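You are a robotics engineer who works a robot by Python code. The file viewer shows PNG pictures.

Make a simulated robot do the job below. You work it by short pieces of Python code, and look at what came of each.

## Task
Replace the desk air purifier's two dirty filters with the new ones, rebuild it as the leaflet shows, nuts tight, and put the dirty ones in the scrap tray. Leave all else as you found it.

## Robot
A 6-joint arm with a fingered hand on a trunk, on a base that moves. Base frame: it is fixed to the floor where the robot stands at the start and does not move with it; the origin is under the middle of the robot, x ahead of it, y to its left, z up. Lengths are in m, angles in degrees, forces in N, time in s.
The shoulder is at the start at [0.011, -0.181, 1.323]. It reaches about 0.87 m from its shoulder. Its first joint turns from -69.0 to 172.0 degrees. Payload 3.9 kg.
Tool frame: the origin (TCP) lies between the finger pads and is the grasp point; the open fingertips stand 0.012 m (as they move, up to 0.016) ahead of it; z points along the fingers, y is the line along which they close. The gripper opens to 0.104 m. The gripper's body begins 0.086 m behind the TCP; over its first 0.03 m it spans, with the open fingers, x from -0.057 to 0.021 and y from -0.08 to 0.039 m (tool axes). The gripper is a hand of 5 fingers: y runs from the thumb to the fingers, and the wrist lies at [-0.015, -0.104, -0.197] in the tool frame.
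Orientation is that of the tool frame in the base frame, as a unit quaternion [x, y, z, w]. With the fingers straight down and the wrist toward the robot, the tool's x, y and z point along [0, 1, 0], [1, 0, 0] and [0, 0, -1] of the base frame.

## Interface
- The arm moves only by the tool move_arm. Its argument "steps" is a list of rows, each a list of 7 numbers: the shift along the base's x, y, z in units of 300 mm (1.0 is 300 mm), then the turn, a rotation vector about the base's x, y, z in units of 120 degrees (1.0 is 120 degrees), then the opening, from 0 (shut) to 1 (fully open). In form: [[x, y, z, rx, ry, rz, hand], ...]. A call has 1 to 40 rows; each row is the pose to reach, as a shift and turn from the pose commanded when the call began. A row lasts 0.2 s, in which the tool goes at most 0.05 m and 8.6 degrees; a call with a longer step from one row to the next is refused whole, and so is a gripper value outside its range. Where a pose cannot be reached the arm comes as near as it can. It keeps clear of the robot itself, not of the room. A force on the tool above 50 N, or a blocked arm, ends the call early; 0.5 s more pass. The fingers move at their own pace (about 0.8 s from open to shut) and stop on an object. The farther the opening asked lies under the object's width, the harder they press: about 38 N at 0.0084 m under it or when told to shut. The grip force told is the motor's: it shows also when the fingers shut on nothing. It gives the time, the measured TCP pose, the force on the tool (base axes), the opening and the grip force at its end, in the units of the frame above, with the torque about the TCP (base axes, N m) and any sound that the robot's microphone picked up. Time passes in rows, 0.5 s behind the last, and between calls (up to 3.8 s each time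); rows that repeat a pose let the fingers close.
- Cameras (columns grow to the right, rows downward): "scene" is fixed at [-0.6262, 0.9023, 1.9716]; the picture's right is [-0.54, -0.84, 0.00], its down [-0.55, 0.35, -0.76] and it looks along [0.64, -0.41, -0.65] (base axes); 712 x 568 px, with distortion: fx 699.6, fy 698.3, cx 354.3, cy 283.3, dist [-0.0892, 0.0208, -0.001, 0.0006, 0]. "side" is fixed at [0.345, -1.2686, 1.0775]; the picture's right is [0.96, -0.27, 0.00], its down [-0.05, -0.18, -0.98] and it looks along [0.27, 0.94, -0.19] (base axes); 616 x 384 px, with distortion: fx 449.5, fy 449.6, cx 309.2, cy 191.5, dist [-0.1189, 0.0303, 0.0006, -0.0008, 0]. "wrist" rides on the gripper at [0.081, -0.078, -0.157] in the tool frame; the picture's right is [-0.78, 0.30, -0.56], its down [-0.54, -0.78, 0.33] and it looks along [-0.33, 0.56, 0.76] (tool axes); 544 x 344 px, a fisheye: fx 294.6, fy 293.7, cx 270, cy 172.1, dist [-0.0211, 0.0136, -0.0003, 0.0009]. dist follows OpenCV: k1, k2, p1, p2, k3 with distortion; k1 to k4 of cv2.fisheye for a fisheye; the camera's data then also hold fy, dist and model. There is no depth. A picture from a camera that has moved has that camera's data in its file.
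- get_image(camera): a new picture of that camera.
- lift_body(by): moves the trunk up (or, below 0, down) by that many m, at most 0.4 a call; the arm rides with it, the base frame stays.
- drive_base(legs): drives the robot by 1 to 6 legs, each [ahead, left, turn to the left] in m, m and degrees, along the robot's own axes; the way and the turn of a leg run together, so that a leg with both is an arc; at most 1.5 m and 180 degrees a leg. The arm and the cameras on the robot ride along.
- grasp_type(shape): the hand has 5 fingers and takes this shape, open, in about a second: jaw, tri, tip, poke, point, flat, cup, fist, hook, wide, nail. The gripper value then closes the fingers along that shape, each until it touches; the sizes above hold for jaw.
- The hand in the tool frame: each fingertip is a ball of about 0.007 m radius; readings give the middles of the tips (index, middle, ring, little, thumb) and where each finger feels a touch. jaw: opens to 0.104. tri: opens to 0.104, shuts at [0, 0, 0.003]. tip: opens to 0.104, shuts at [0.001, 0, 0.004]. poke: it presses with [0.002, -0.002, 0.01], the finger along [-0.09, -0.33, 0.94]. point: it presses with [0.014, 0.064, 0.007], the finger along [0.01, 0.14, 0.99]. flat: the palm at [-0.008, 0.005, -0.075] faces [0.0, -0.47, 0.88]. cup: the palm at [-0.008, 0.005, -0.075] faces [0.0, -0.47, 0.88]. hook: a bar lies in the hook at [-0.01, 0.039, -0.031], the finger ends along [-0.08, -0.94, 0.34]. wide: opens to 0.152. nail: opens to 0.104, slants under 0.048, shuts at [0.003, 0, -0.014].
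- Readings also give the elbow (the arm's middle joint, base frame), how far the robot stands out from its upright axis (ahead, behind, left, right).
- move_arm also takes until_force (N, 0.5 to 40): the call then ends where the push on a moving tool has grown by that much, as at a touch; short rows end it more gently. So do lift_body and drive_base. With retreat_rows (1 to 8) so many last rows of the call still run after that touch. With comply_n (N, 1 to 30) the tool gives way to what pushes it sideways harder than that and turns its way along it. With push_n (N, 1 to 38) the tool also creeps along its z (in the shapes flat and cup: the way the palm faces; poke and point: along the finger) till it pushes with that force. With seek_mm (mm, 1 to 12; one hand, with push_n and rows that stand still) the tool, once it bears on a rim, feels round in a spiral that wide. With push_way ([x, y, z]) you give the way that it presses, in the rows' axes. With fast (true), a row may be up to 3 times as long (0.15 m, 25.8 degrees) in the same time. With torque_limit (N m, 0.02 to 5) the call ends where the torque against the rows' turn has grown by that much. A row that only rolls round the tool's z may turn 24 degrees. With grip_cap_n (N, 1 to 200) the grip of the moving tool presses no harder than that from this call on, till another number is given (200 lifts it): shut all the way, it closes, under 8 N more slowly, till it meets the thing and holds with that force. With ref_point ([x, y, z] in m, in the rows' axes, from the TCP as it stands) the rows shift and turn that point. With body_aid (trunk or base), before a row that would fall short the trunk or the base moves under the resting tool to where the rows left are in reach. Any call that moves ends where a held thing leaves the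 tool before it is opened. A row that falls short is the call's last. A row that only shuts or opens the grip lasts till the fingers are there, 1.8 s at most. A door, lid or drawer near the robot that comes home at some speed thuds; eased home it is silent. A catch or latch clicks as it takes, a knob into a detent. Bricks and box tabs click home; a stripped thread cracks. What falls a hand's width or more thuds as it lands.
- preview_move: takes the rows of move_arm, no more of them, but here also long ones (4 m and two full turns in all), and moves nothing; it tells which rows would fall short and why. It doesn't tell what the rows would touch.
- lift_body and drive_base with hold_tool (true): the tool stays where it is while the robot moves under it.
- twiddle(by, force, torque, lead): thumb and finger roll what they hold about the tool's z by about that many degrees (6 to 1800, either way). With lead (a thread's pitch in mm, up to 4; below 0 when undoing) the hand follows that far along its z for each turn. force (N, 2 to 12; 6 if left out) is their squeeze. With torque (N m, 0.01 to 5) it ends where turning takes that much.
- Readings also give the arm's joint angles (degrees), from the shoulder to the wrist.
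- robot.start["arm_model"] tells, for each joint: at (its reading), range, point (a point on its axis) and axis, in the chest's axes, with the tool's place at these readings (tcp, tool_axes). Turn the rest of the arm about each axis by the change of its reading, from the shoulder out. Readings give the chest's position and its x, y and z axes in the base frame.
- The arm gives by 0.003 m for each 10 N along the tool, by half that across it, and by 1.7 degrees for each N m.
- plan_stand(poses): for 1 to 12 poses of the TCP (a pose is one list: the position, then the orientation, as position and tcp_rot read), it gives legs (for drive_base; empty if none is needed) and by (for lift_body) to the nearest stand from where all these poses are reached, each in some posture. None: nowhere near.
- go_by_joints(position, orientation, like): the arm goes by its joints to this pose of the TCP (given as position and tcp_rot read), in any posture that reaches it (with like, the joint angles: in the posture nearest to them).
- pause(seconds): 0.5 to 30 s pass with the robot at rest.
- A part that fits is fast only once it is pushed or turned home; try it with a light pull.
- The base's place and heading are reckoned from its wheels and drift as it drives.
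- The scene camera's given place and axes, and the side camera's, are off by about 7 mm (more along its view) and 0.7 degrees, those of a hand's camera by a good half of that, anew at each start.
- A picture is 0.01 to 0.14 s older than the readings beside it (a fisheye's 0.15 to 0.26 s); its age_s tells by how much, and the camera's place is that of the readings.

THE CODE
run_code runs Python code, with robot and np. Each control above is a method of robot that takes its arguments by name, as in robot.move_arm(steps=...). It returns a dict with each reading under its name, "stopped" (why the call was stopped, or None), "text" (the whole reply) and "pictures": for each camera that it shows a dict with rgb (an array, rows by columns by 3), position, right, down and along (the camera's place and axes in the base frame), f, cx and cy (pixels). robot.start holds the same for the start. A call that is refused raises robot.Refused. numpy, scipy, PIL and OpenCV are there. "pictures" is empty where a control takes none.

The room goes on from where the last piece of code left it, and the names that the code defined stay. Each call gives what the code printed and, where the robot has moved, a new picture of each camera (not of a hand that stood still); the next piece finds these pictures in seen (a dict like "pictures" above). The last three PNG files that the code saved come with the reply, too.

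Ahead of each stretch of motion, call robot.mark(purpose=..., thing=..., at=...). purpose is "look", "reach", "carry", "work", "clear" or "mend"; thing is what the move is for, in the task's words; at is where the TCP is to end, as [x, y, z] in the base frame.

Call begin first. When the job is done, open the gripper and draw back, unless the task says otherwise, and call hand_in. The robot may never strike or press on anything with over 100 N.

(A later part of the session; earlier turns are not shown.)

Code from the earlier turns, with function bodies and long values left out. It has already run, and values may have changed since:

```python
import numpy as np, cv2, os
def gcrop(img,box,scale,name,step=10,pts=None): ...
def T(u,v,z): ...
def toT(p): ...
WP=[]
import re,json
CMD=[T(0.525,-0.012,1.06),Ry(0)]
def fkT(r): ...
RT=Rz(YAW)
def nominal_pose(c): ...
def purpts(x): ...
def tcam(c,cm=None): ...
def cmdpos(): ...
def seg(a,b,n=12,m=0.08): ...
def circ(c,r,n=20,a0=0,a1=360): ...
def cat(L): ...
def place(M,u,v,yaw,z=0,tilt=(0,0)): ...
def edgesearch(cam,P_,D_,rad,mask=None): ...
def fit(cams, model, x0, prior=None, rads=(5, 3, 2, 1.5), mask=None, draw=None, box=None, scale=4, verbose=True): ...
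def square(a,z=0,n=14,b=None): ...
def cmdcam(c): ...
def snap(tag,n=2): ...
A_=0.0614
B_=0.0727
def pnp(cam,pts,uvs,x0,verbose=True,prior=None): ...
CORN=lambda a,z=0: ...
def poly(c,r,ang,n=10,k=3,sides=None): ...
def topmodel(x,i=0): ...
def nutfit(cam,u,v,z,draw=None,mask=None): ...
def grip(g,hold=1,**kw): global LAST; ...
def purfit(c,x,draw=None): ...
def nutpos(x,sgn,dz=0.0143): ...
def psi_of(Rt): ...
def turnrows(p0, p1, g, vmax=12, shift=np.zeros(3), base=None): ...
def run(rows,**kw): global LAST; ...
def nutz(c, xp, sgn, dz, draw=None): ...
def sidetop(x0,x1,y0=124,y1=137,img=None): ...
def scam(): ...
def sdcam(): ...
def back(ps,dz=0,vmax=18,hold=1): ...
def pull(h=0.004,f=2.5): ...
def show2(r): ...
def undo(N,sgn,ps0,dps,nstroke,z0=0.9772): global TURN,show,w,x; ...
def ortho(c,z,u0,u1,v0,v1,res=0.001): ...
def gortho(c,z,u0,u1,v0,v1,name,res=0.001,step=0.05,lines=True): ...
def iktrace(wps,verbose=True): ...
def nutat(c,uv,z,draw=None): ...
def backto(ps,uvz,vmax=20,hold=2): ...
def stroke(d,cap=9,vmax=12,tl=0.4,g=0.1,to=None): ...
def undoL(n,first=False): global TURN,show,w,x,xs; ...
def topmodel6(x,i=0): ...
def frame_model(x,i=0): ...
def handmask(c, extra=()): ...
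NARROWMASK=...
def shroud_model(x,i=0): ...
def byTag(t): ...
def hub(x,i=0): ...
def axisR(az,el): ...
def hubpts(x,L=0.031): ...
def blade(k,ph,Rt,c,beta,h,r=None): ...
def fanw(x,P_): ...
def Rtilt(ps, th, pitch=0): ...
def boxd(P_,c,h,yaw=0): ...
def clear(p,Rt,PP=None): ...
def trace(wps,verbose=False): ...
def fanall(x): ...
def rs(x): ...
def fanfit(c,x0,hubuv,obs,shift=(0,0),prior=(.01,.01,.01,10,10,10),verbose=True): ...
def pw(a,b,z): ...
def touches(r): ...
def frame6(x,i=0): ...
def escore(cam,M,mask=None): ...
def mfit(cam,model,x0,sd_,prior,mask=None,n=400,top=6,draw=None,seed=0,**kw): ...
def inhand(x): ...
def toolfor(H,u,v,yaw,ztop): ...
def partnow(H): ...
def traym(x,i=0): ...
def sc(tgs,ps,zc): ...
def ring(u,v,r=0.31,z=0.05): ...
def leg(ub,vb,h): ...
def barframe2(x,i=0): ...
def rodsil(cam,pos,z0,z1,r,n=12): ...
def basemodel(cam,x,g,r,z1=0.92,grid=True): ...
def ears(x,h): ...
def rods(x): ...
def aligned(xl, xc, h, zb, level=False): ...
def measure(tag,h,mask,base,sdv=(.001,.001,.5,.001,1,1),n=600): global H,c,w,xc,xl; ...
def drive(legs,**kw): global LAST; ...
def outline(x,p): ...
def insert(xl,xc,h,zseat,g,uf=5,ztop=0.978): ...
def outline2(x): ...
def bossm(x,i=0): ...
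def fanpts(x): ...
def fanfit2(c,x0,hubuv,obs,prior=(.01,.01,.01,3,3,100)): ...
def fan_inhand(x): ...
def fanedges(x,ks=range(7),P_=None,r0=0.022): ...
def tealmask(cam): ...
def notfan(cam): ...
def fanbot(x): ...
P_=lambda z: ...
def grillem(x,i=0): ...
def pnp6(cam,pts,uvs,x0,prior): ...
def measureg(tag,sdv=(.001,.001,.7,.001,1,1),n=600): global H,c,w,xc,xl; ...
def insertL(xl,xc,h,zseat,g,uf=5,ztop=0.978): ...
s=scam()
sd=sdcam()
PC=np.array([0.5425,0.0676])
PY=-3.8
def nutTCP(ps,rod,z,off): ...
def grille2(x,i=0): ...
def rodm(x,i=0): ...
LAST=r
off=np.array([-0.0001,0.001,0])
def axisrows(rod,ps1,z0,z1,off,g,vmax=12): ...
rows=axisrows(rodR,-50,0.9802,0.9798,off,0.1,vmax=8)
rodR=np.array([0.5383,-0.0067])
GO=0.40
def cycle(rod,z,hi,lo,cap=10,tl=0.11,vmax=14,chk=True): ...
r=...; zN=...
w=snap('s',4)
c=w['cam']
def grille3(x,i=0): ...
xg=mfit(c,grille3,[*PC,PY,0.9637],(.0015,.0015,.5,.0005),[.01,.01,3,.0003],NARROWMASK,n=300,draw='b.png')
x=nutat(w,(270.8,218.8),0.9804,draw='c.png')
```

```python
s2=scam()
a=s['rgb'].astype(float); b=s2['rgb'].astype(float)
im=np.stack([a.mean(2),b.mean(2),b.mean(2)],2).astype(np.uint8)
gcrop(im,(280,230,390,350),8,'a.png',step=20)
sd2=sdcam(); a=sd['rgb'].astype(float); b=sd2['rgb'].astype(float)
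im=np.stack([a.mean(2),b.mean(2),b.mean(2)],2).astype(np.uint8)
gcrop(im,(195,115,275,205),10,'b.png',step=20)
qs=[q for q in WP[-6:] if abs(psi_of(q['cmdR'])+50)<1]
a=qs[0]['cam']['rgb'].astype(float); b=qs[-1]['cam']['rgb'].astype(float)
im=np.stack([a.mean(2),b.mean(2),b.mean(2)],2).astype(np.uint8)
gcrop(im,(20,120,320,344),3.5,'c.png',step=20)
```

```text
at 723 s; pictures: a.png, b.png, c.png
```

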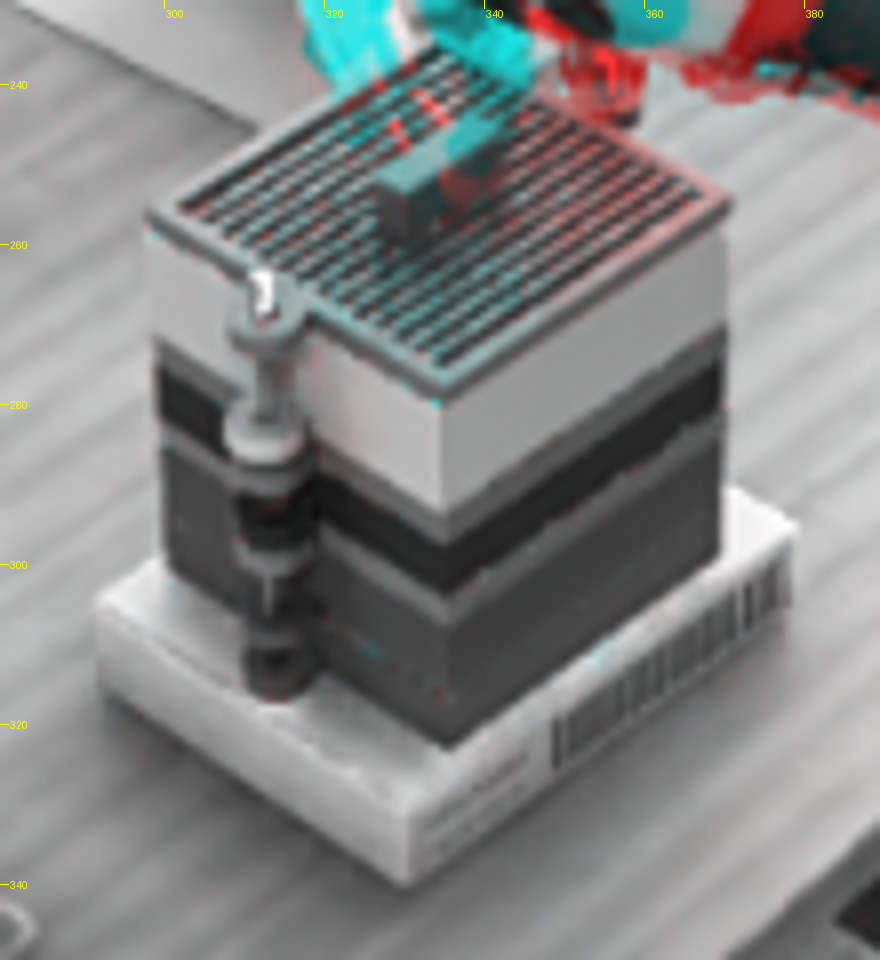

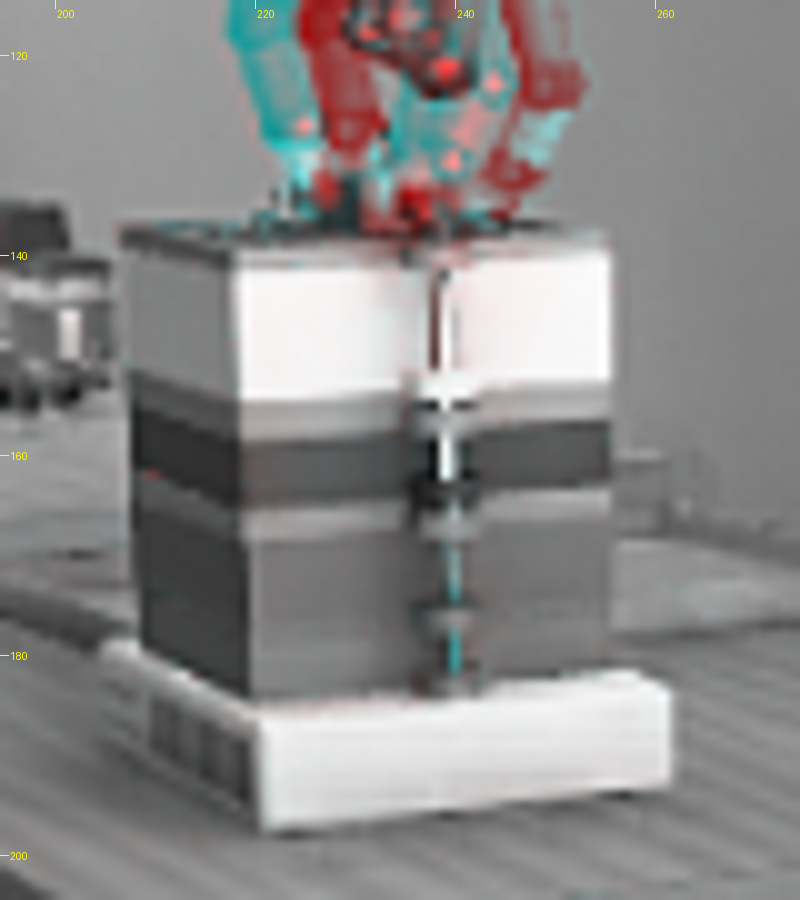

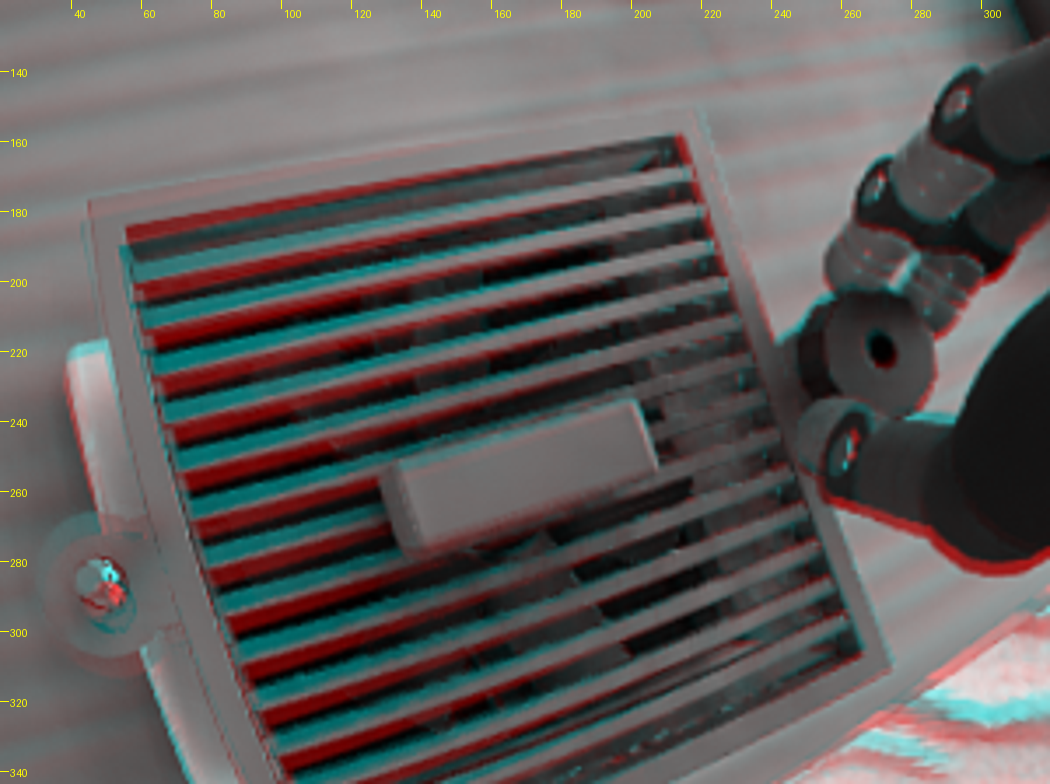

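```python
def meanF(r):
    m=re.search(r'mean force: (\[.*?\])',r['text']); return RT.T@np.array(json.loads(m.group(1))) if m else RT.T@np.array(r['contact_force'])
def cycle(rod,z,hi,lo,cap=10,tl=0.11,vmax=14,hold=1):
    sh=T(*rod,z)-CMD[0]; d=hi-psi_of(CMD[1])
    r=run([[0,0,0,0,0,0,GO]]+turnrows(0,d,GO,22,sh))
    if r['stopped']: return r
    tr=turnrows(0,lo-hi,0.1,vmax)
    for rw in tr: rw[2]=rw[5]*120/360*0.001/0.3
    r=run([[0,0,0,0,0,0,0.1]]+tr+[tr[-1]]*hold,grip_cap_n=cap,torque_limit=tl)
    w=snap('s',2); x=nutat(w,(270.8,218.8),CMD[0][2]+0.001); print('   off',((T(x[0],x[1],CMD[0][2]+0.001)-CMD[0])@CMD[1]).round(4),'F',meanF(r).round(1))
    return r
rodR=np.array([0.5387,-0.0064])
for k in range(2):
    r=cycle(rodR,zN,94,-50); zN-=0.0004
    if r['stopped']: break
```

```text
TCP(table) [ 0.5391 -0.0059  0.9797] rot [ 0.28  0.05 94.41] {'t': 726.5, 'stopped': None, 'contact_force': [-0.3, -0.1, -0.6], 'wrist_torque': [-0.02, 0.02, -0.02], 'gripper_width': 0.0419, 'gripper_force': 0.0, 'joint angles': [31.8, 30.9, 0.0, 84.2, 63.2, -97.8, -55.5]}
    ["joints allow a turn about the tool's z of: [170.0, -30.0]"]
    cmd [ 0.5387 -0.0064  0.9794] 94.0
TCP(table) [ 0.5378 -0.0072  0.9802] rot [ -0.03  -0.17 -49.86] {'t': 730.4, 'stopped': None, 'contact_force': [-1.3, -1.7, 0.8], 'wrist_torque': [-0.02, -0.02, 0.01], 'gripper_width': 0.0192, 'gripper_force': 10.4, 'joint angles': [30.9, 0.3, 0.0, 81.9, -37.6, -102.9, 69.6]}
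    ['touch: [[0.0065, 0.0124, 0.0047], [-0.0076, 0.0095, 0.0039], -, -, [0.0008, -0.0141, 0.0033]]', "joints allow a turn about the tool's z of: [30.0, -170.0]"]
    cmd [ 0.5387 -0.0064  0.979 ] -50.0
  nut [ 0.5392 -0.0063 14.9839  0.0137  0.0033] 0.26
   off [ 0.0004  0.0002 -0.001 ] F [-1.8 -1.2  0.8]
TCP(table) [ 0.5376 -0.0054  0.9797] rot [ 0.12 -0.39 94.55] {'t': 733.8, 'stopped': None, 'contact_force': [0.1, -0.5, 0.7], 'wrist_torque': [-0.01, 0.0, -0.03], 'gripper_width': 0.0416, 'gripper_force': 0.0, 'joint angles': [31.3, 30.9, 0.0, 84.9, 63.1, -97.6, -55.5]}
    ["joints allow a turn about the tool's z of: [170.0, -30.0]"]
    cmd [ 0.5387 -0.0064  0.979 ] 94.0
TCP(table) [ 0.5391 -0.0053  0.9793] rot [ -0.12  -0.24 -49.7 ] {'t': 737.5, 'stopped': None, 'contact_force': [0.0, 2.0, -0.1], 'wrist_torque': [0.0, 0.0, 0.02], 'gripper_width': 0.0207, 'gripper_force': 10.1, 'joint angles': [30.8, 0.3, 0.0, 81.8, -37.7, -102.6, 69.5]}
    ['touch: [[0.0067, 0.0127, 0.004], [-0.0058, 0.0121, 0.0024], -, -, [0.0003, -0.0129, 0.0032]]', "joints allow a turn about the tool's z of: [30.0, -170.0]"]
    cmd [ 0.5387 -0.0064  0.9786] -50.0
  nut [ 0.5386 -0.0074 18.2075  0.0136  0.0033] 0.28
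   off [-0.0008  0.0007 -0.001 ] F [ 0.6  1.9 -0.1]
at 738 s; pictures: scene, wrist, side
```

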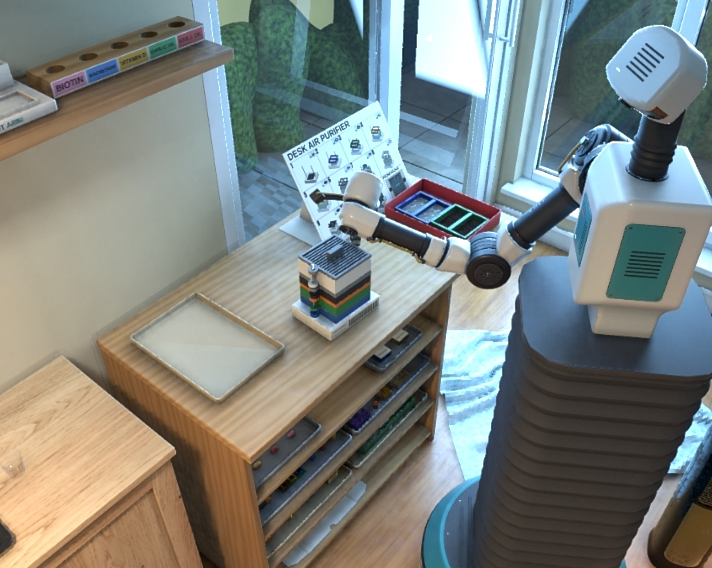

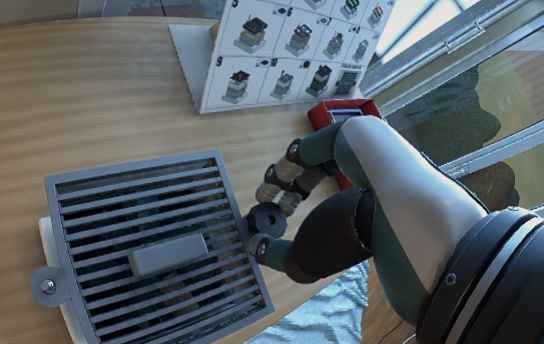

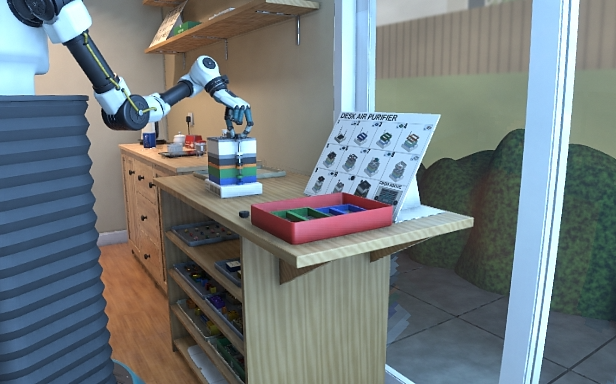

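```python
for k in range(5):
    r=cycle(rodR,max(zN,0.9772),94,-50); zN-=0.0004
    if r['stopped'] or abs(r['wrist_torque'][2])>0.08 or np.linalg.norm(meanF(r))>5: break
print(k,zN)
gcrop(WP[-1]['cam']['rgb'],(220,180,310,270),10,'a.png',step=10)
```

```text
TCP(table) [ 0.5374 -0.0057  0.9789] rot [ 0.05 -0.28 94.3 ] {'t': 740.9, 'stopped': None, 'contact_force': [-0.2, -0.5, -0.1], 'wrist_torque': [-0.02, 0.0, -0.02], 'gripper_width': 0.0412, 'gripper_force': 0.0, 'joint angles': [31.2, 30.9, 0.0, 84.9, 63.1, -97.5, -55.4]}
    ["joints allow a turn about the tool's z of: [170.0, -30.0]"]
    cmd [ 0.5387 -0.0064  0.9786] 94.0
TCP(table) [ 0.5379 -0.0051  0.9781] rot [ -0.26  -0.04 -49.7 ] {'t': 744.6, 'stopped': None, 'contact_force': [-0.2, -0.4, 0.1], 'wrist_torque': [0.0, -0.04, 0.04], 'gripper_width': 0.0208, 'gripper_force': 9.5, 'joint angles': [30.9, 0.3, 0.0, 81.7, -37.6, -102.6, 69.6]}
    ['touch: [[0.006, 0.0128, 0.0037], [-0.0063, 0.0134, 0.0027], -, -, [0.0001, -0.0135, 0.0031]]', "joints allow a turn about the tool's z of: [30.0, -170.0]"]
    cmd [ 0.5387 -0.0064  0.9782] -50.0
  nut [ 0.5389 -0.0072 35.507   0.014   0.0034] 0.26
   off [-0.0004  0.0008 -0.001 ] F [-0.3 -0.3  0.1]
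TCP(table) [ 0.5397 -0.0061  0.9779] rot [ 0.08 -0.1  94.3 ] {'t': 748.0, 'stopped': None, 'contact_force': [0.1, -0.9, -0.9], 'wrist_torque': [0.0, 0.02, -0.01], 'gripper_width': 0.0438, 'gripper_force': 0.0, 'joint angles': [31.7, 30.7, 0.0, 84.3, 62.8, -97.8, -55.5]}
    ["joints allow a turn about the tool's z of: [170.0, -30.0]"]
    cmd [ 0.5387 -0.0064  0.9782] 94.0
TCP(table) [ 0.5394 -0.0064  0.9791] rot [ -0.1   -0.07 -49.6 ] {'t': 751.8, 'stopped': None, 'contact_force': [-2.6, -1.0, 1.4], 'wrist_torque': [0.02, -0.02, 0.05], 'gripper_width': 0.0227, 'gripper_force': 10.0, 'joint angles': [30.9, 0.4, 0.0, 81.6, -37.5, -102.5, 69.6]}
    ['touch: [[0.0058, 0.0127, 0.0033], [-0.0047, 0.0132, 0.0029], -, -, [0.0003, -0.0131, 0.0021]]', "joints allow a turn about the tool's z of: [30.0, -170.0]"]
    cmd [ 0.5387 -0.0064  0.9778] -50.0
  nut [ 0.5388 -0.0067 23.3484  0.0137  0.0035] 0.29
   off [-0.0001  0.0002 -0.001 ] F [-2.8 -0.2  1.4]
TCP(table) [ 0.5393 -0.0065  0.9787] rot [ 0.51 -0.26 94.55] {'t': 755.0, 'stopped': None, 'contact_force': [-0.4, -0.8, -0.3], 'wrist_torque': [0.01, 0.03, 0.0], 'gripper_width': 0.0429, 'gripper_force': 0.1, 'joint angles': [31.4, 30.9, 0.0, 84.5, 63.2, -97.6, -55.6]}
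    ["joints allow a turn about the tool's z of: [170.0, -30.0]"]
    cmd [ 0.5387 -0.0064  0.9778] 94.0
TCP(table) [ 0.5394 -0.0058  0.9772] rot [ -0.1   -0.07 -49.86] {'t': 758.9, 'stopped': None, 'contact_force': [-1.2, 1.8, 1.0], 'wrist_torque': [-0.02, 0.01, 0.02], 'gripper_width': 0.0212, 'gripper_force': 10.2, 'joint angles': [30.9, 0.3, 0.0, 81.5, -37.6, -102.5, 69.8]}
    ['touch: [[0.0056, 0.0113, 0.0033], [-0.0078, 0.013, 0.0034], -, -, [-0.0007, -0.0123, 0.0022]]', "joints allow a turn about the tool's z of: [30.0, -170.0]"]
    cmd [ 0.5387 -0.0064  0.9774] -50.0
  nut [ 0.5385 -0.0078  9.0721  0.0137  0.0034] 0.29
   off [-0.0011  0.0009 -0.001 ] F [-0.6  2.1  1. ]
TCP(table) [ 0.5369 -0.0067  0.9769] rot [-0.03 -0.18 94.41] {'t': 762.2, 'stopped': None, 'contact_force': [0.5, 0.4, 0.1], 'wrist_torque': [0.01, 0.01, 0.01], 'gripper_width': 0.0421, 'gripper_force': 0.1, 'joint angles': [31.2, 30.8, 0.0, 84.8, 62.9, -97.4, -55.5]}
    ["joints allow a turn about the tool's z of: [170.0, -30.0]"]
    cmd [ 0.5387 -0.0064  0.9774] 94.0
TCP(table) [ 0.539  -0.0053  0.9763] rot [  0.     0.   -50.11] {'t': 766.0, 'stopped': None, 'contact_force': [0.6, 1.7, 0.5], 'wrist_torque': [0.01, -0.05, 0.03], 'gripper_width': 0.0223, 'gripper_force': 10.0, 'joint angles': [30.9, 0.3, 0.0, 81.4, -37.6, -102.7, 70.1]}
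    ['touch: [[0.0066, 0.0107, 0.0026], [-0.0076, 0.0117, 0.0028], -, -, [-0.0014, -0.0132, 0.0028]]', "joints allow a turn about the tool's z of: [30.0, -170.0]"]
    cmd [ 0.5387 -0.0064  0.977 ] -50.0
  nut [ 0.5377 -0.0081  2.2241  0.0136  0.0031] 0.31
   off [-0.0019  0.0007 -0.001 ] F [1.1 1.4 0.5]
TCP(table) [ 0.5389 -0.008   0.9777] rot [-0.06 -0.36 94.55] {'t': 769.4, 'stopped': None, 'contact_force': [-0.2, -0.3, -0.1], 'wrist_torque': [0.02, 0.03, 0.01], 'gripper_width': 0.0425, 'gripper_force': 0.0, 'joint angles': [31.2, 30.9, 0.0, 84.6, 63.0, -97.4, -55.7]}
    ["joints allow a turn about the tool's z of: [170.0, -30.0]"]
    cmd [ 0.5387 -0.0064  0.9772] 94.0
TCP(table) [ 0.5391 -0.0059  0.9766] rot [ -0.26  -0.04 -49.96] {'t': 773.5, 'stopped': None, 'contact_force': [-0.2, 3.1, -0.5], 'wrist_torque': [0.08, 0.01, -0.01], 'gripper_width': 0.0222, 'gripper_force': 9.7, 'joint angles': [30.9, 0.3, 0.0, 81.4, -37.7, -102.7, 69.8]}
    ['touch: [[0.0055, 0.0127, 0.0031], [-0.0078, 0.0119, 0.0031], -, -, [-0.0011, -0.0124, 0.0031]]', "joints allow a turn about the tool's z of: [30.0, -170.0]"]
    cmd [ 0.5387 -0.0064  0.9768] -50.0
  nut [ 0.5385 -0.0071 34.67    0.0137  0.003 ] 0.27
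   off [-0.0006  0.0004 -0.001 ] F [ 0.7  3.  -0.5]
4 0.9766000000000004
at 774 s; pictures: scene, wrist, side, a.png
```

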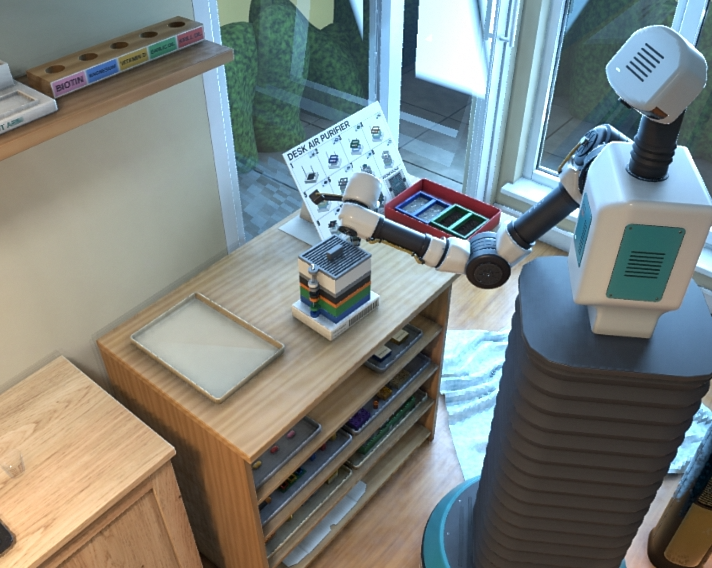

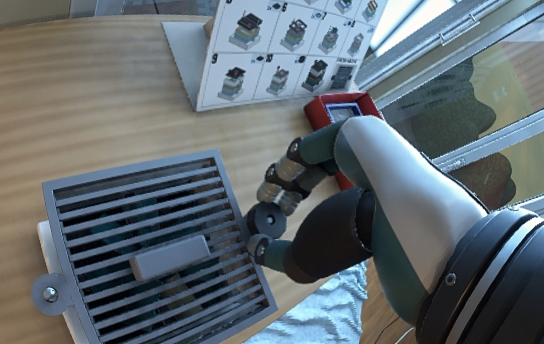

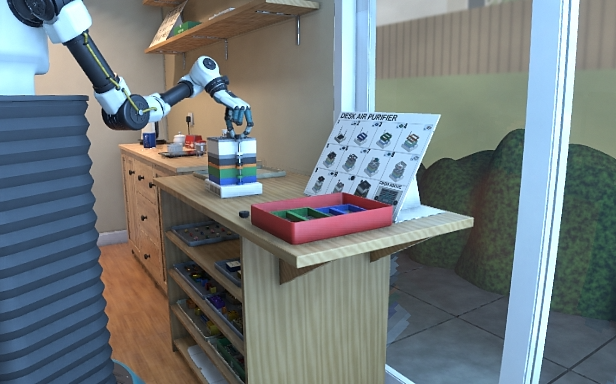

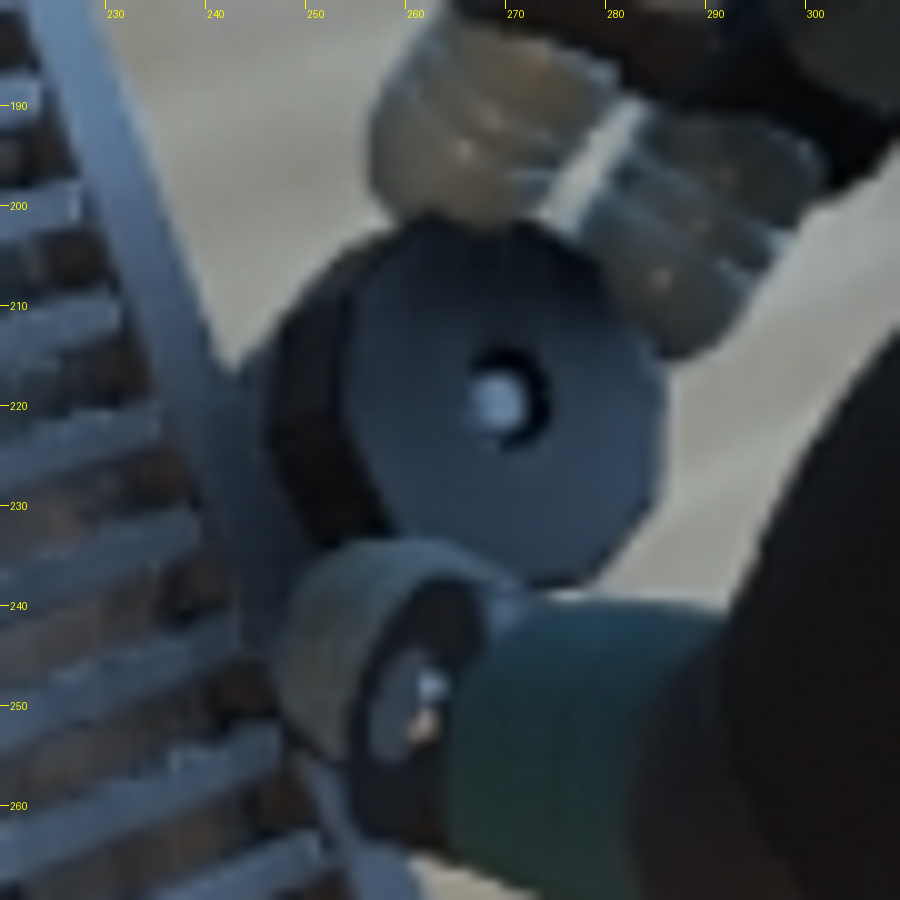

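```python
for k in range(3):
    r=cycle(rodR,0.977,94,-50,cap=12,tl=0.11,vmax=11)
    if r['stopped'] or abs(r['wrist_torque'][2])>0.08 or np.linalg.norm(meanF(r))>5: break
print(k)
gcrop(WP[-1]['cam']['rgb'],(220,180,310,270),10,'a.png',step=10)
gcrop(byTag('R-14')['cam']['rgb'],(220,180,310,270),10,'b.png',step=10)
```

```text
TCP(table) [ 0.5395 -0.0062  0.9768] rot [ 0.15 -0.21 94.19] {'t': 776.8, 'stopped': None, 'contact_force': [0.6, -0.1, 0.0], 'wrist_torque': [0.02, 0.0, -0.02], 'gripper_width': 0.042, 'gripper_force': 0.1, 'joint angles': [31.4, 30.8, 0.0, 84.5, 62.9, -97.5, -55.5]}
    ["joints allow a turn about the tool's z of: [170.0, -30.0]"]
    cmd [ 0.5387 -0.0064  0.977 ] 94.0
TCP(table) [ 0.539  -0.0054  0.9763] rot [  0.     0.   -49.96] {'t': 781.2, 'stopped': None, 'contact_force': [-2.4, 0.7, -0.6], 'wrist_torque': [0.03, -0.01, 0.05], 'gripper_width': 0.0223, 'gripper_force': 11.9, 'joint angles': [30.9, 0.3, 0.0, 81.3, -37.6, -102.5, 70.1]}
    ['touch: [[0.0069, 0.0122, 0.0031], [-0.0067, 0.0125, 0.0031], -, -, [-0.0013, -0.0129, 0.0029]]', "joints allow a turn about the tool's z of: [30.0, -170.0]"]
    cmd [ 0.5387 -0.0064  0.9766] -50.0
  nut [ 0.5386 -0.0076  7.1463  0.0136  0.0019] 0.31
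   off [-0.0008  0.0008 -0.001 ] F [-2.1  1.4 -0.6]
TCP(table) [ 0.5391 -0.0075  0.9763] rot [ 0.12 -0.39 94.3 ] {'t': 784.5, 'stopped': None, 'contact_force': [0.3, 0.2, 0.1], 'wrist_torque': [-0.03, 0.03, 0.01], 'gripper_width': 0.0406, 'gripper_force': 0.1, 'joint angles': [31.2, 30.8, 0.0, 84.5, 62.7, -97.2, -55.7]}
    ["joints allow a turn about the tool's z of: [170.0, -30.0]"]
    cmd [ 0.5387 -0.0064  0.977 ] 94.0
TCP(table) [ 0.5381 -0.0057  0.9759] rot [ -0.22  -0.31 -49.8 ] {'t': 789.2, 'stopped': None, 'contact_force': [-2.6, -2.3, -0.1], 'wrist_torque': [-0.01, 0.03, 0.08], 'gripper_width': 0.0165, 'gripper_force': 11.8, 'joint angles': [30.8, 0.3, 0.0, 81.3, -37.7, -102.4, 69.9]}
    ['touch: [[0.0079, 0.0115, 0.0038], [-0.0059, 0.011, 0.0043], -, -, [0.0014, -0.0135, 0.0027]]', "joints allow a turn about the tool's z of: [30.0, -170.0]"]
    cmd [ 0.5387 -0.0064  0.9766] -50.0
  nut [ 0.5385 -0.0064  3.8334  0.0136  0.0033] 0.31
   off [-0.0001 -0.0001 -0.001 ] F [-3.2 -1.4 -0.1]
TCP(table) [ 0.5392 -0.006   0.977 ] rot [-0.03 -0.18 94.3 ] {'t': 792.5, 'stopped': None, 'contact_force': [-0.5, 0.6, -0.1], 'wrist_torque': [0.0, 0.0, 0.0], 'gripper_width': 0.0413, 'gripper_force': 0.2, 'joint angles': [31.4, 30.6, 0.0, 84.6, 62.6, -97.6, -55.5]}
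    ["joints allow a turn about the tool's z of: [170.0, -30.0]"]
    cmd [ 0.5387 -0.0064  0.977 ] 94.0
TCP(table) [ 0.5394 -0.0066  0.9766] rot [ 0.24 -0.12 53.06] {'t': 795.6, 'stopped': 'stopped in row 7: the torque grew by the amount asked; the commanded pose is now the measured one', 'contact_force': [0.0, 1.5, -0.6], 'wrist_torque': [0.01, -0.01, 0.06], 'gripper_width': 0.0181, 'gripper_force': 11.8, 'joint angles': [18.9, 29.1, 0.0, 102.0, 40.8, -82.8, -12.9]}
    ['touch: [[0.0065, 0.0107, 0.0036], [-0.0067, 0.0102, 0.0043], -, -, [-0.0003, -0.0141, 0.0026]]', "joints allow a turn about the tool's z of: [130.0, -70.0]", 'stopped in row 7: the torque grew by the amount asked; the commanded pose is now the measured one']
    cmd [ 0.5387 -0.006   0.977 ] 53.1
  nut [ 0.5389 -0.0062 10.9867  0.0136  0.003 ] 0.31
   off [-0.0002 -0.0001 -0.001 ] F [ 0.5  1.4 -0.6]
2
at 796 s; pictures: scene, wrist, side, a.png, b.png
```

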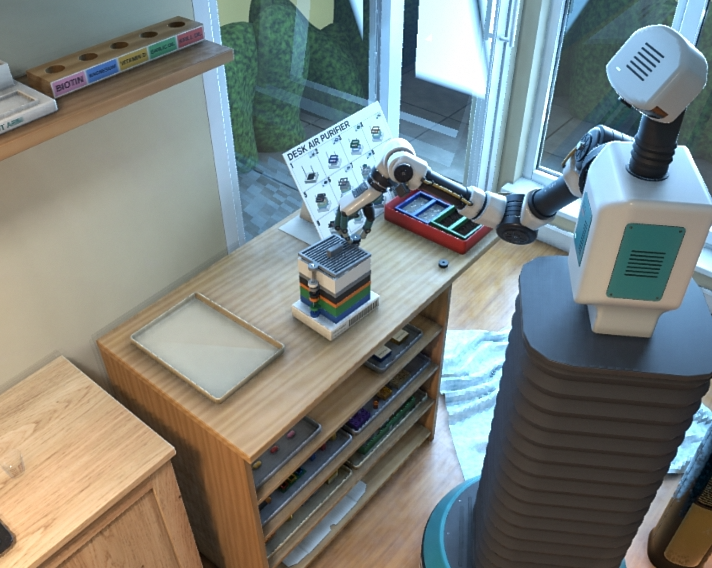

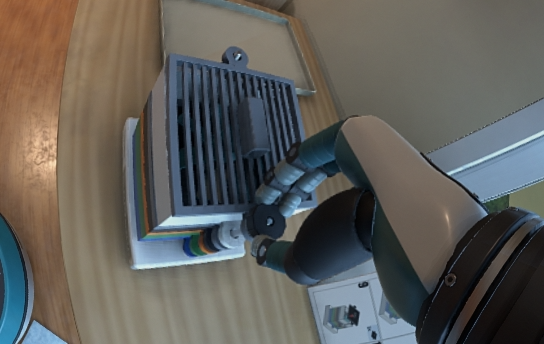

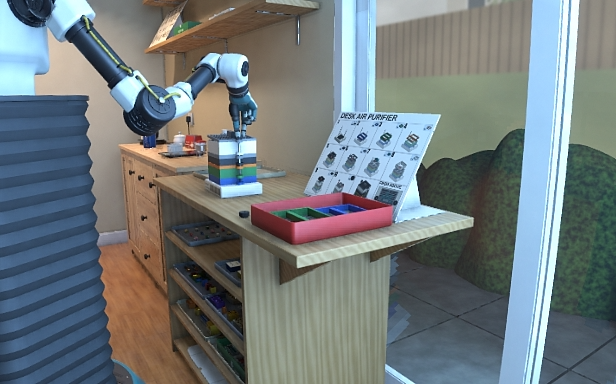

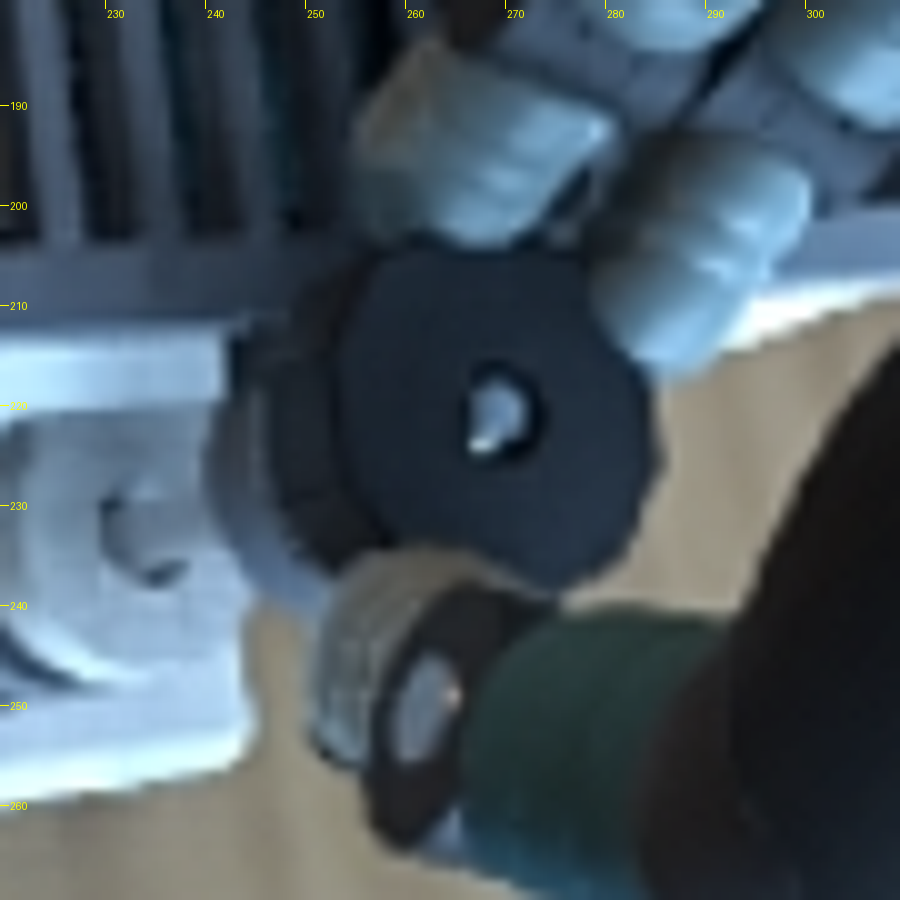

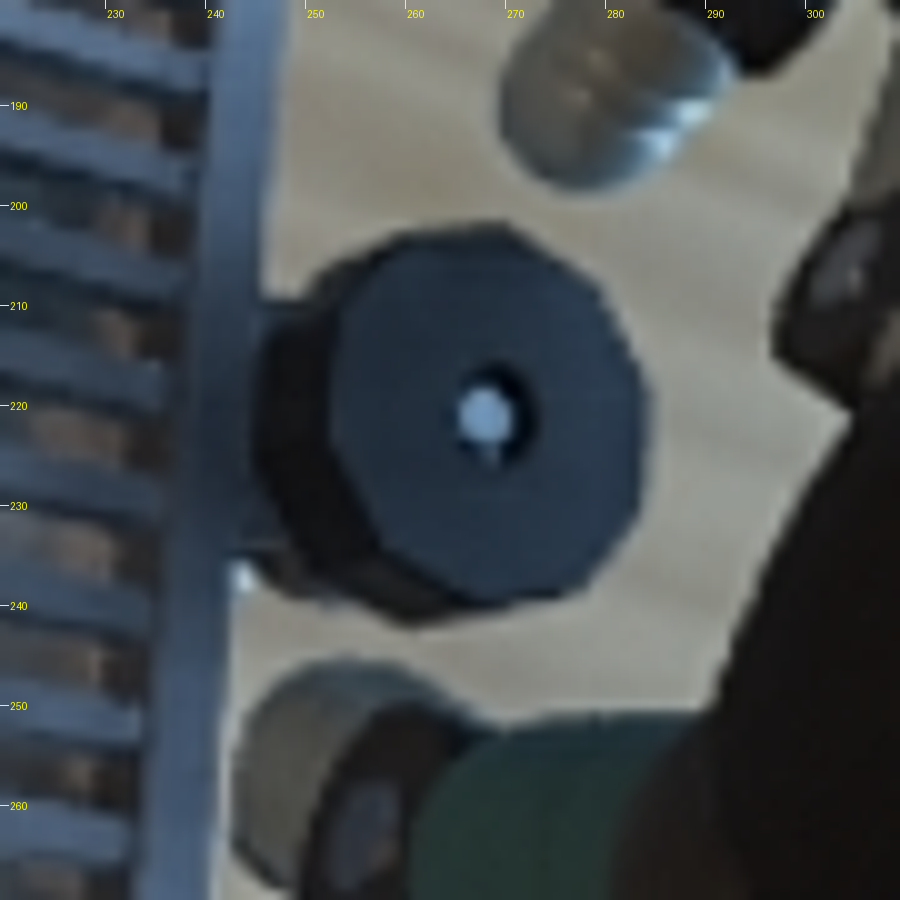

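```python
def tighten(d,cap,tl,step=3.0,press=0.0008,to=None):
    sh=(np.zeros(3) if to is None else T(*to)-CMD[0])
    n=int(np.ceil(abs(d)/step))
    rows=[list(sh/0.3)+[0,0,0,0.0]]*2+[list((sh-[0,0,press*min(1,(k+1)/2)])/0.3)+[0,0,np.sign(d)*step*(k+1)/120,0.0] for k in range(n)]
    r=run(rows[:40],grip_cap_n=cap,torque_limit=tl)
    w=snap('t',3); x=nutat(w,(270,220),0.9775); print('   rel',round((x[2]-psi_of(CMD[1]))%36,1),'F',meanF(r).round(1),touches(r))
    return r
sA=scam()
r=tighten(-60,25,0.16,step=4)
```

```text
TCP(table) [ 0.5389 -0.0081  0.9769] rot [ 0.18 -0.44 -7.37] {'t': 799.5, 'stopped': None, 'contact_force': [3.5, -4.7, 1.6], 'wrist_torque': [0.01, 0.02, 0.12], 'gripper_width': 0.0145, 'gripper_force': 24.5, 'joint angles': [20.8, 7.6, 0.0, 99.6, -15.2, -89.8, 34.2]}
    ['touch: [[0.0071, 0.012, 0.0045], [-0.0062, 0.0104, 0.0056], -, -, [0.004, -0.0135, 0.0027]]', "joints allow a turn about the tool's z of: [70.0, -130.0]"]
    cmd [ 0.5387 -0.006   0.9762] -6.9
  nut [ 0.5386 -0.004  16.3101  0.0136  0.0021] 0.29
   rel 23.2 F [ 1.9 -5.5  1.6] [('I', [0.5515, -0.0004, 0.9717], 'ball z 0.9714'), ('M', [0.5483, -0.0134, 0.9706], 'ball z 0.9731'), ('T', [0.5258, -0.0004, 0.9734], 'ball z 0.9728')]
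at 800 s; pictures: scene, wrist, side
```

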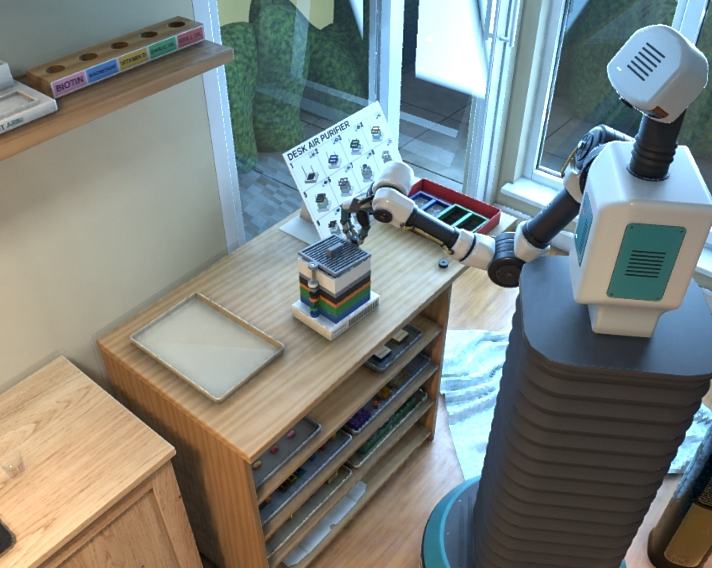

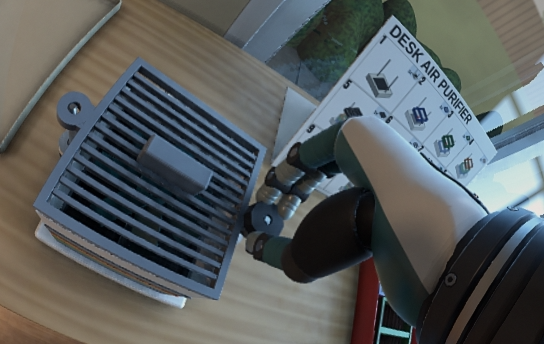

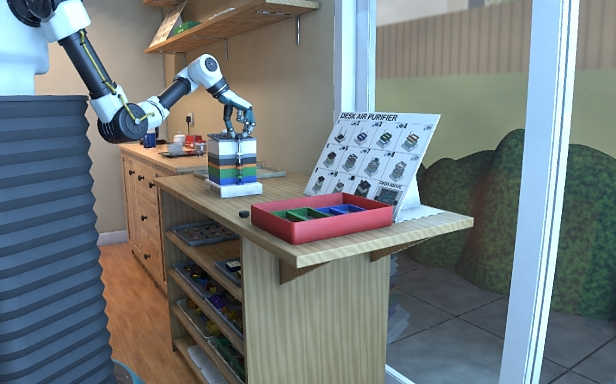

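```python
def diffimg(a,b,box,sc_,name):
    a=a['rgb'].astype(float); b=b['rgb'].astype(float)
    gcrop(np.stack([a.mean(2),b.mean(2),b.mean(2)],2).astype(np.uint8),box,sc_,name,step=20)
s2=scam(); diffimg(s,s2,(280,230,390,350),8,'a.png')
gcrop(WP[-1]['cam']['rgb'],(220,180,310,270),10,'b.png',step=10)
print(LAST['fingertips'],LAST['text'])
for tg in ('tri L','tri L25','tri L37','tri L59','tri L76'):
    q=byTag(tg); print(tg,np.round(q['tips'],4).tolist(),toT(q['tcp']).round(4),toT(q['cmdp']).round(4))
```

```text
[[0.0072, 0.0167, 0.0049], [-0.0089, 0.0135, 0.0031], [-0.025, -0.0034, -0.0652], [-0.0377, -0.0051, -0.0719], [0.0025, -0.0176, 0.0033]] t: 799.5
position: [0.5161, 0.1552, 0.9769]
tcp_rot: [0.641, 0.767, 0.004, 0.001]
contact_force: [3.5, -4.7, 1.6]
wrist_torque: [0.01, 0.02, 0.12]
gripper_width: 0.0145
gripper_force: 24.5
shape: tri
fingertips: [[0.0072, 0.0167, 0.0049], [-0.0089, 0.0135, 0.0031], [-0.025, -0.0034, -0.0652], [-0.0377, -0.0051, -0.0719], [0.0025, -0.0176, 0.0033]]
touch: [[0.0071, 0.012, 0.0045], [-0.0062, 0.0104, 0.0056], -, -, [0.004, -0.0135, 0.0027]]
joint angles: [20.8, 7.6, 0.0, 99.6, -15.2, -89.8, 34.2]
elbow: [0.1957, -0.0451, 1.0269]
joints allow a turn about the tool's z of: [70.0, -130.0]
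trunk travel left (down, up): [-0.426, 0.031]
robot x, y, heading: [-0.0756, -0.0154, 49.5]
stands out: [0.557, 0.3, 0.284, 0.4]
chest position: [-0.09, -0.0384, 1.3234]
chest axes: [[0.6513, 0.7588, -0.0039], [-0.7588, 0.6513, 0.0033], [0.005, 0.0008, 1.0]]
tri L [[0.0086, 0.0145, 0.0046], [-0.0107, 0.0145, 0.0034], [-0.0249, -0.0068, -0.0635], [-0.0362, -0.0072, -0.0698], [0.0011, -0.019, 0.0027]] [0.5467 0.1369 0.9758] [0.5455 0.1365 0.9775]
tri L25 [[0.0092, 0.0172, 0.0041], [-0.0087, 0.0132, 0.0032], [-0.0248, -0.0042, -0.0655], [-0.0361, -0.0064, -0.071], [0.003, -0.0184, 0.0029]] [0.5475 0.1336 0.9759] [0.5455 0.1365 0.9775]
tri L37 [[0.0094, 0.0145, 0.004], [-0.0148, 0.0097, 0.0021], [-0.0248, -0.0042, -0.0655], [-0.0361, -0.0064, -0.071], [0.0025, -0.0169, 0.0012]] [0.5461 0.1345 0.9771] [0.5459 0.1359 0.9775]
tri L59 [[0.0086, 0.0162, 0.0045], [-0.0139, 0.008, 0.0009], [-0.0248, -0.0042, -0.0655], [-0.0361, -0.0064, -0.071], [0.007, -0.0159, 0.0019]] [0.5469 0.1341 0.9764] [0.5459 0.1359 0.9775]
tri L76 [[0.0142, 0.0092, 0.0021], [-0.011, 0.017, 0.0044], [-0.0248, -0.0042, -0.0655], [-0.0361, -0.0064, -0.071], [-0.006, -0.0154, 0.0013]] [0.5483 0.1364 0.9779] [0.5459 0.1349 0.9775]
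at 800 s; pictures: a.png, b.png
```

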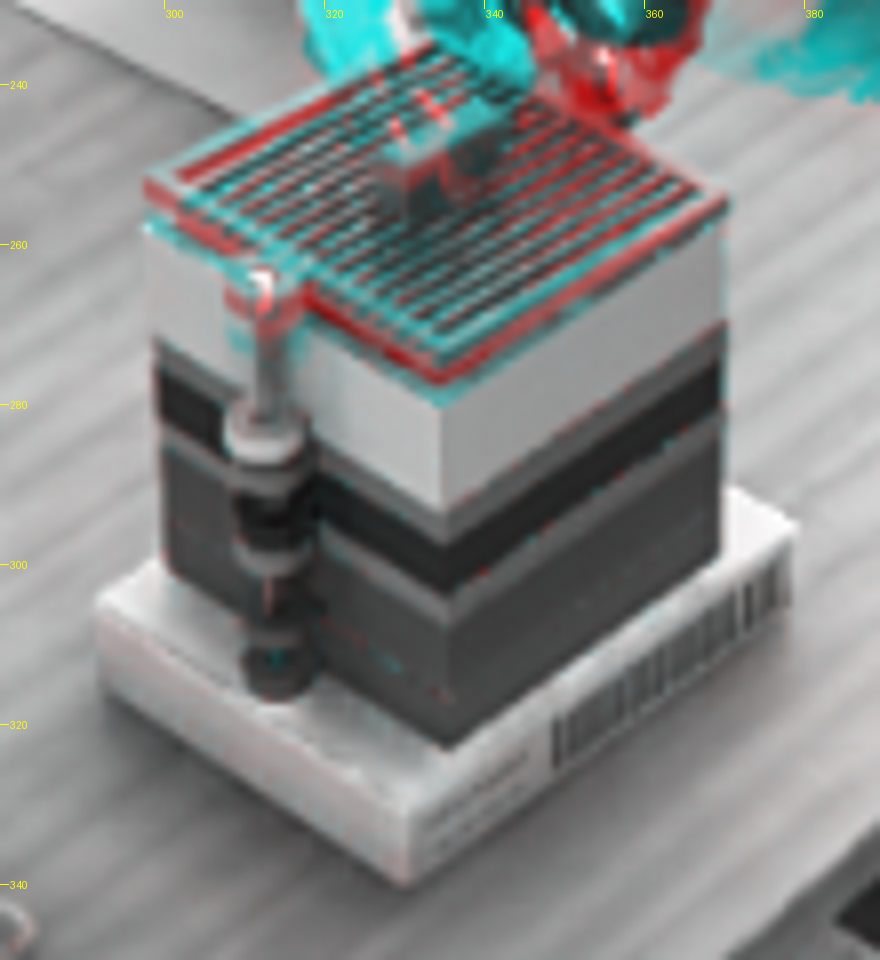

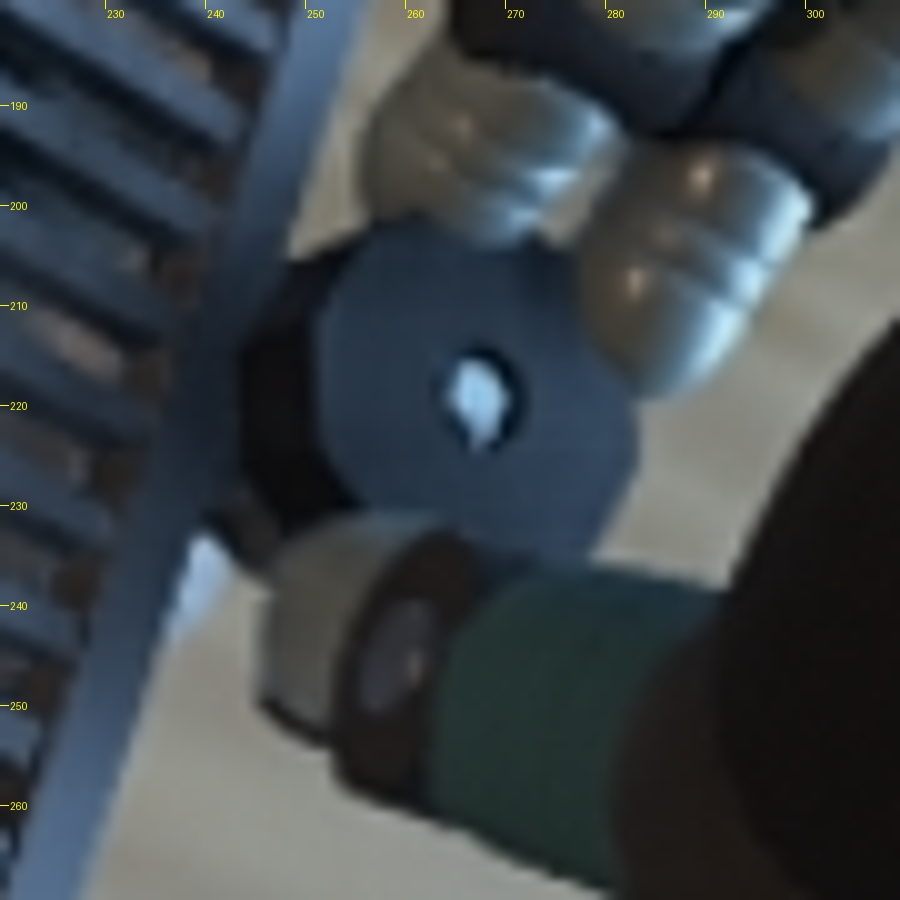

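```python
def grille6(x,i=0):
    M=cat([square(A_),seg((0.0557,0.055,0),(0.0557,-0.055,0),14),seg((-0.0557,0.055,0),(-0.0557,-0.055,0),14),circ((0,B_,0),0.0122,12,0,180)])
    return place(M,x[0],x[1],x[2],x[3],x[4:6])
def gtilt(q,draw=None,t0=1.5):
    x=mfit(q['cam'],grille6,[*PC,PY,0.9637+np.radians(t0)*0.061,t0,0],(.001,.001,.7,.0015,1.5,.3),[.01,.01,5,.01,5,5],NARROWMASK,n=1500,top=8,draw=draw,verbose=False)
    print(q['tag'],round(psi_of(q['cmdR'])),x.round(4),'ears top z',ears(x,0)[:,2].round(4)); return x
for q in WP[-7:-1]: gtilt(q)
xg=gtilt(WP[-1],'b.png',3)
sd2=sdcam(); diffimg(sd,sd2,(195,115,275,165),12,'a.png')
gcrop(s2['rgb'],(280,215,390,300),9,'c.png',step=20)
```

```text
score 5.82 s -50 [ 0.5458  0.0665 -6.6174  0.9648 -0.7552  0.6268] ears top z [0.9639 0.9658]
score 6.0 s -50 [ 0.5452  0.0665 -6.5565  0.9654 -0.6712  0.3711] ears top z [0.9645 0.9662]
score 6.05 s -50 [ 0.5434  0.067  -4.2212  0.9649 -0.4552  0.8972] ears top z [0.9643 0.9654]
score 6.07 s -50 [ 0.5448  0.0655 -4.6889  0.9652  0.108   2.0919] ears top z [0.9654 0.9651]
score 6.13 s -50 [ 0.544   0.067  -3.9934  0.9686  2.7836  0.3531] ears top z [0.9722 0.9651]
score 7.02 s 53 [ 0.5428  0.0647 -3.6672  0.9695  2.8214  0.5843] ears top z [0.9731 0.9659]
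score 6.49 t -7 [ 0.5439  0.0675 -3.6291  0.9689  5.1427 -0.306 ] ears top z [0.9754 0.9624]
at 800 s; pictures: b.png, a.png, c.png
```

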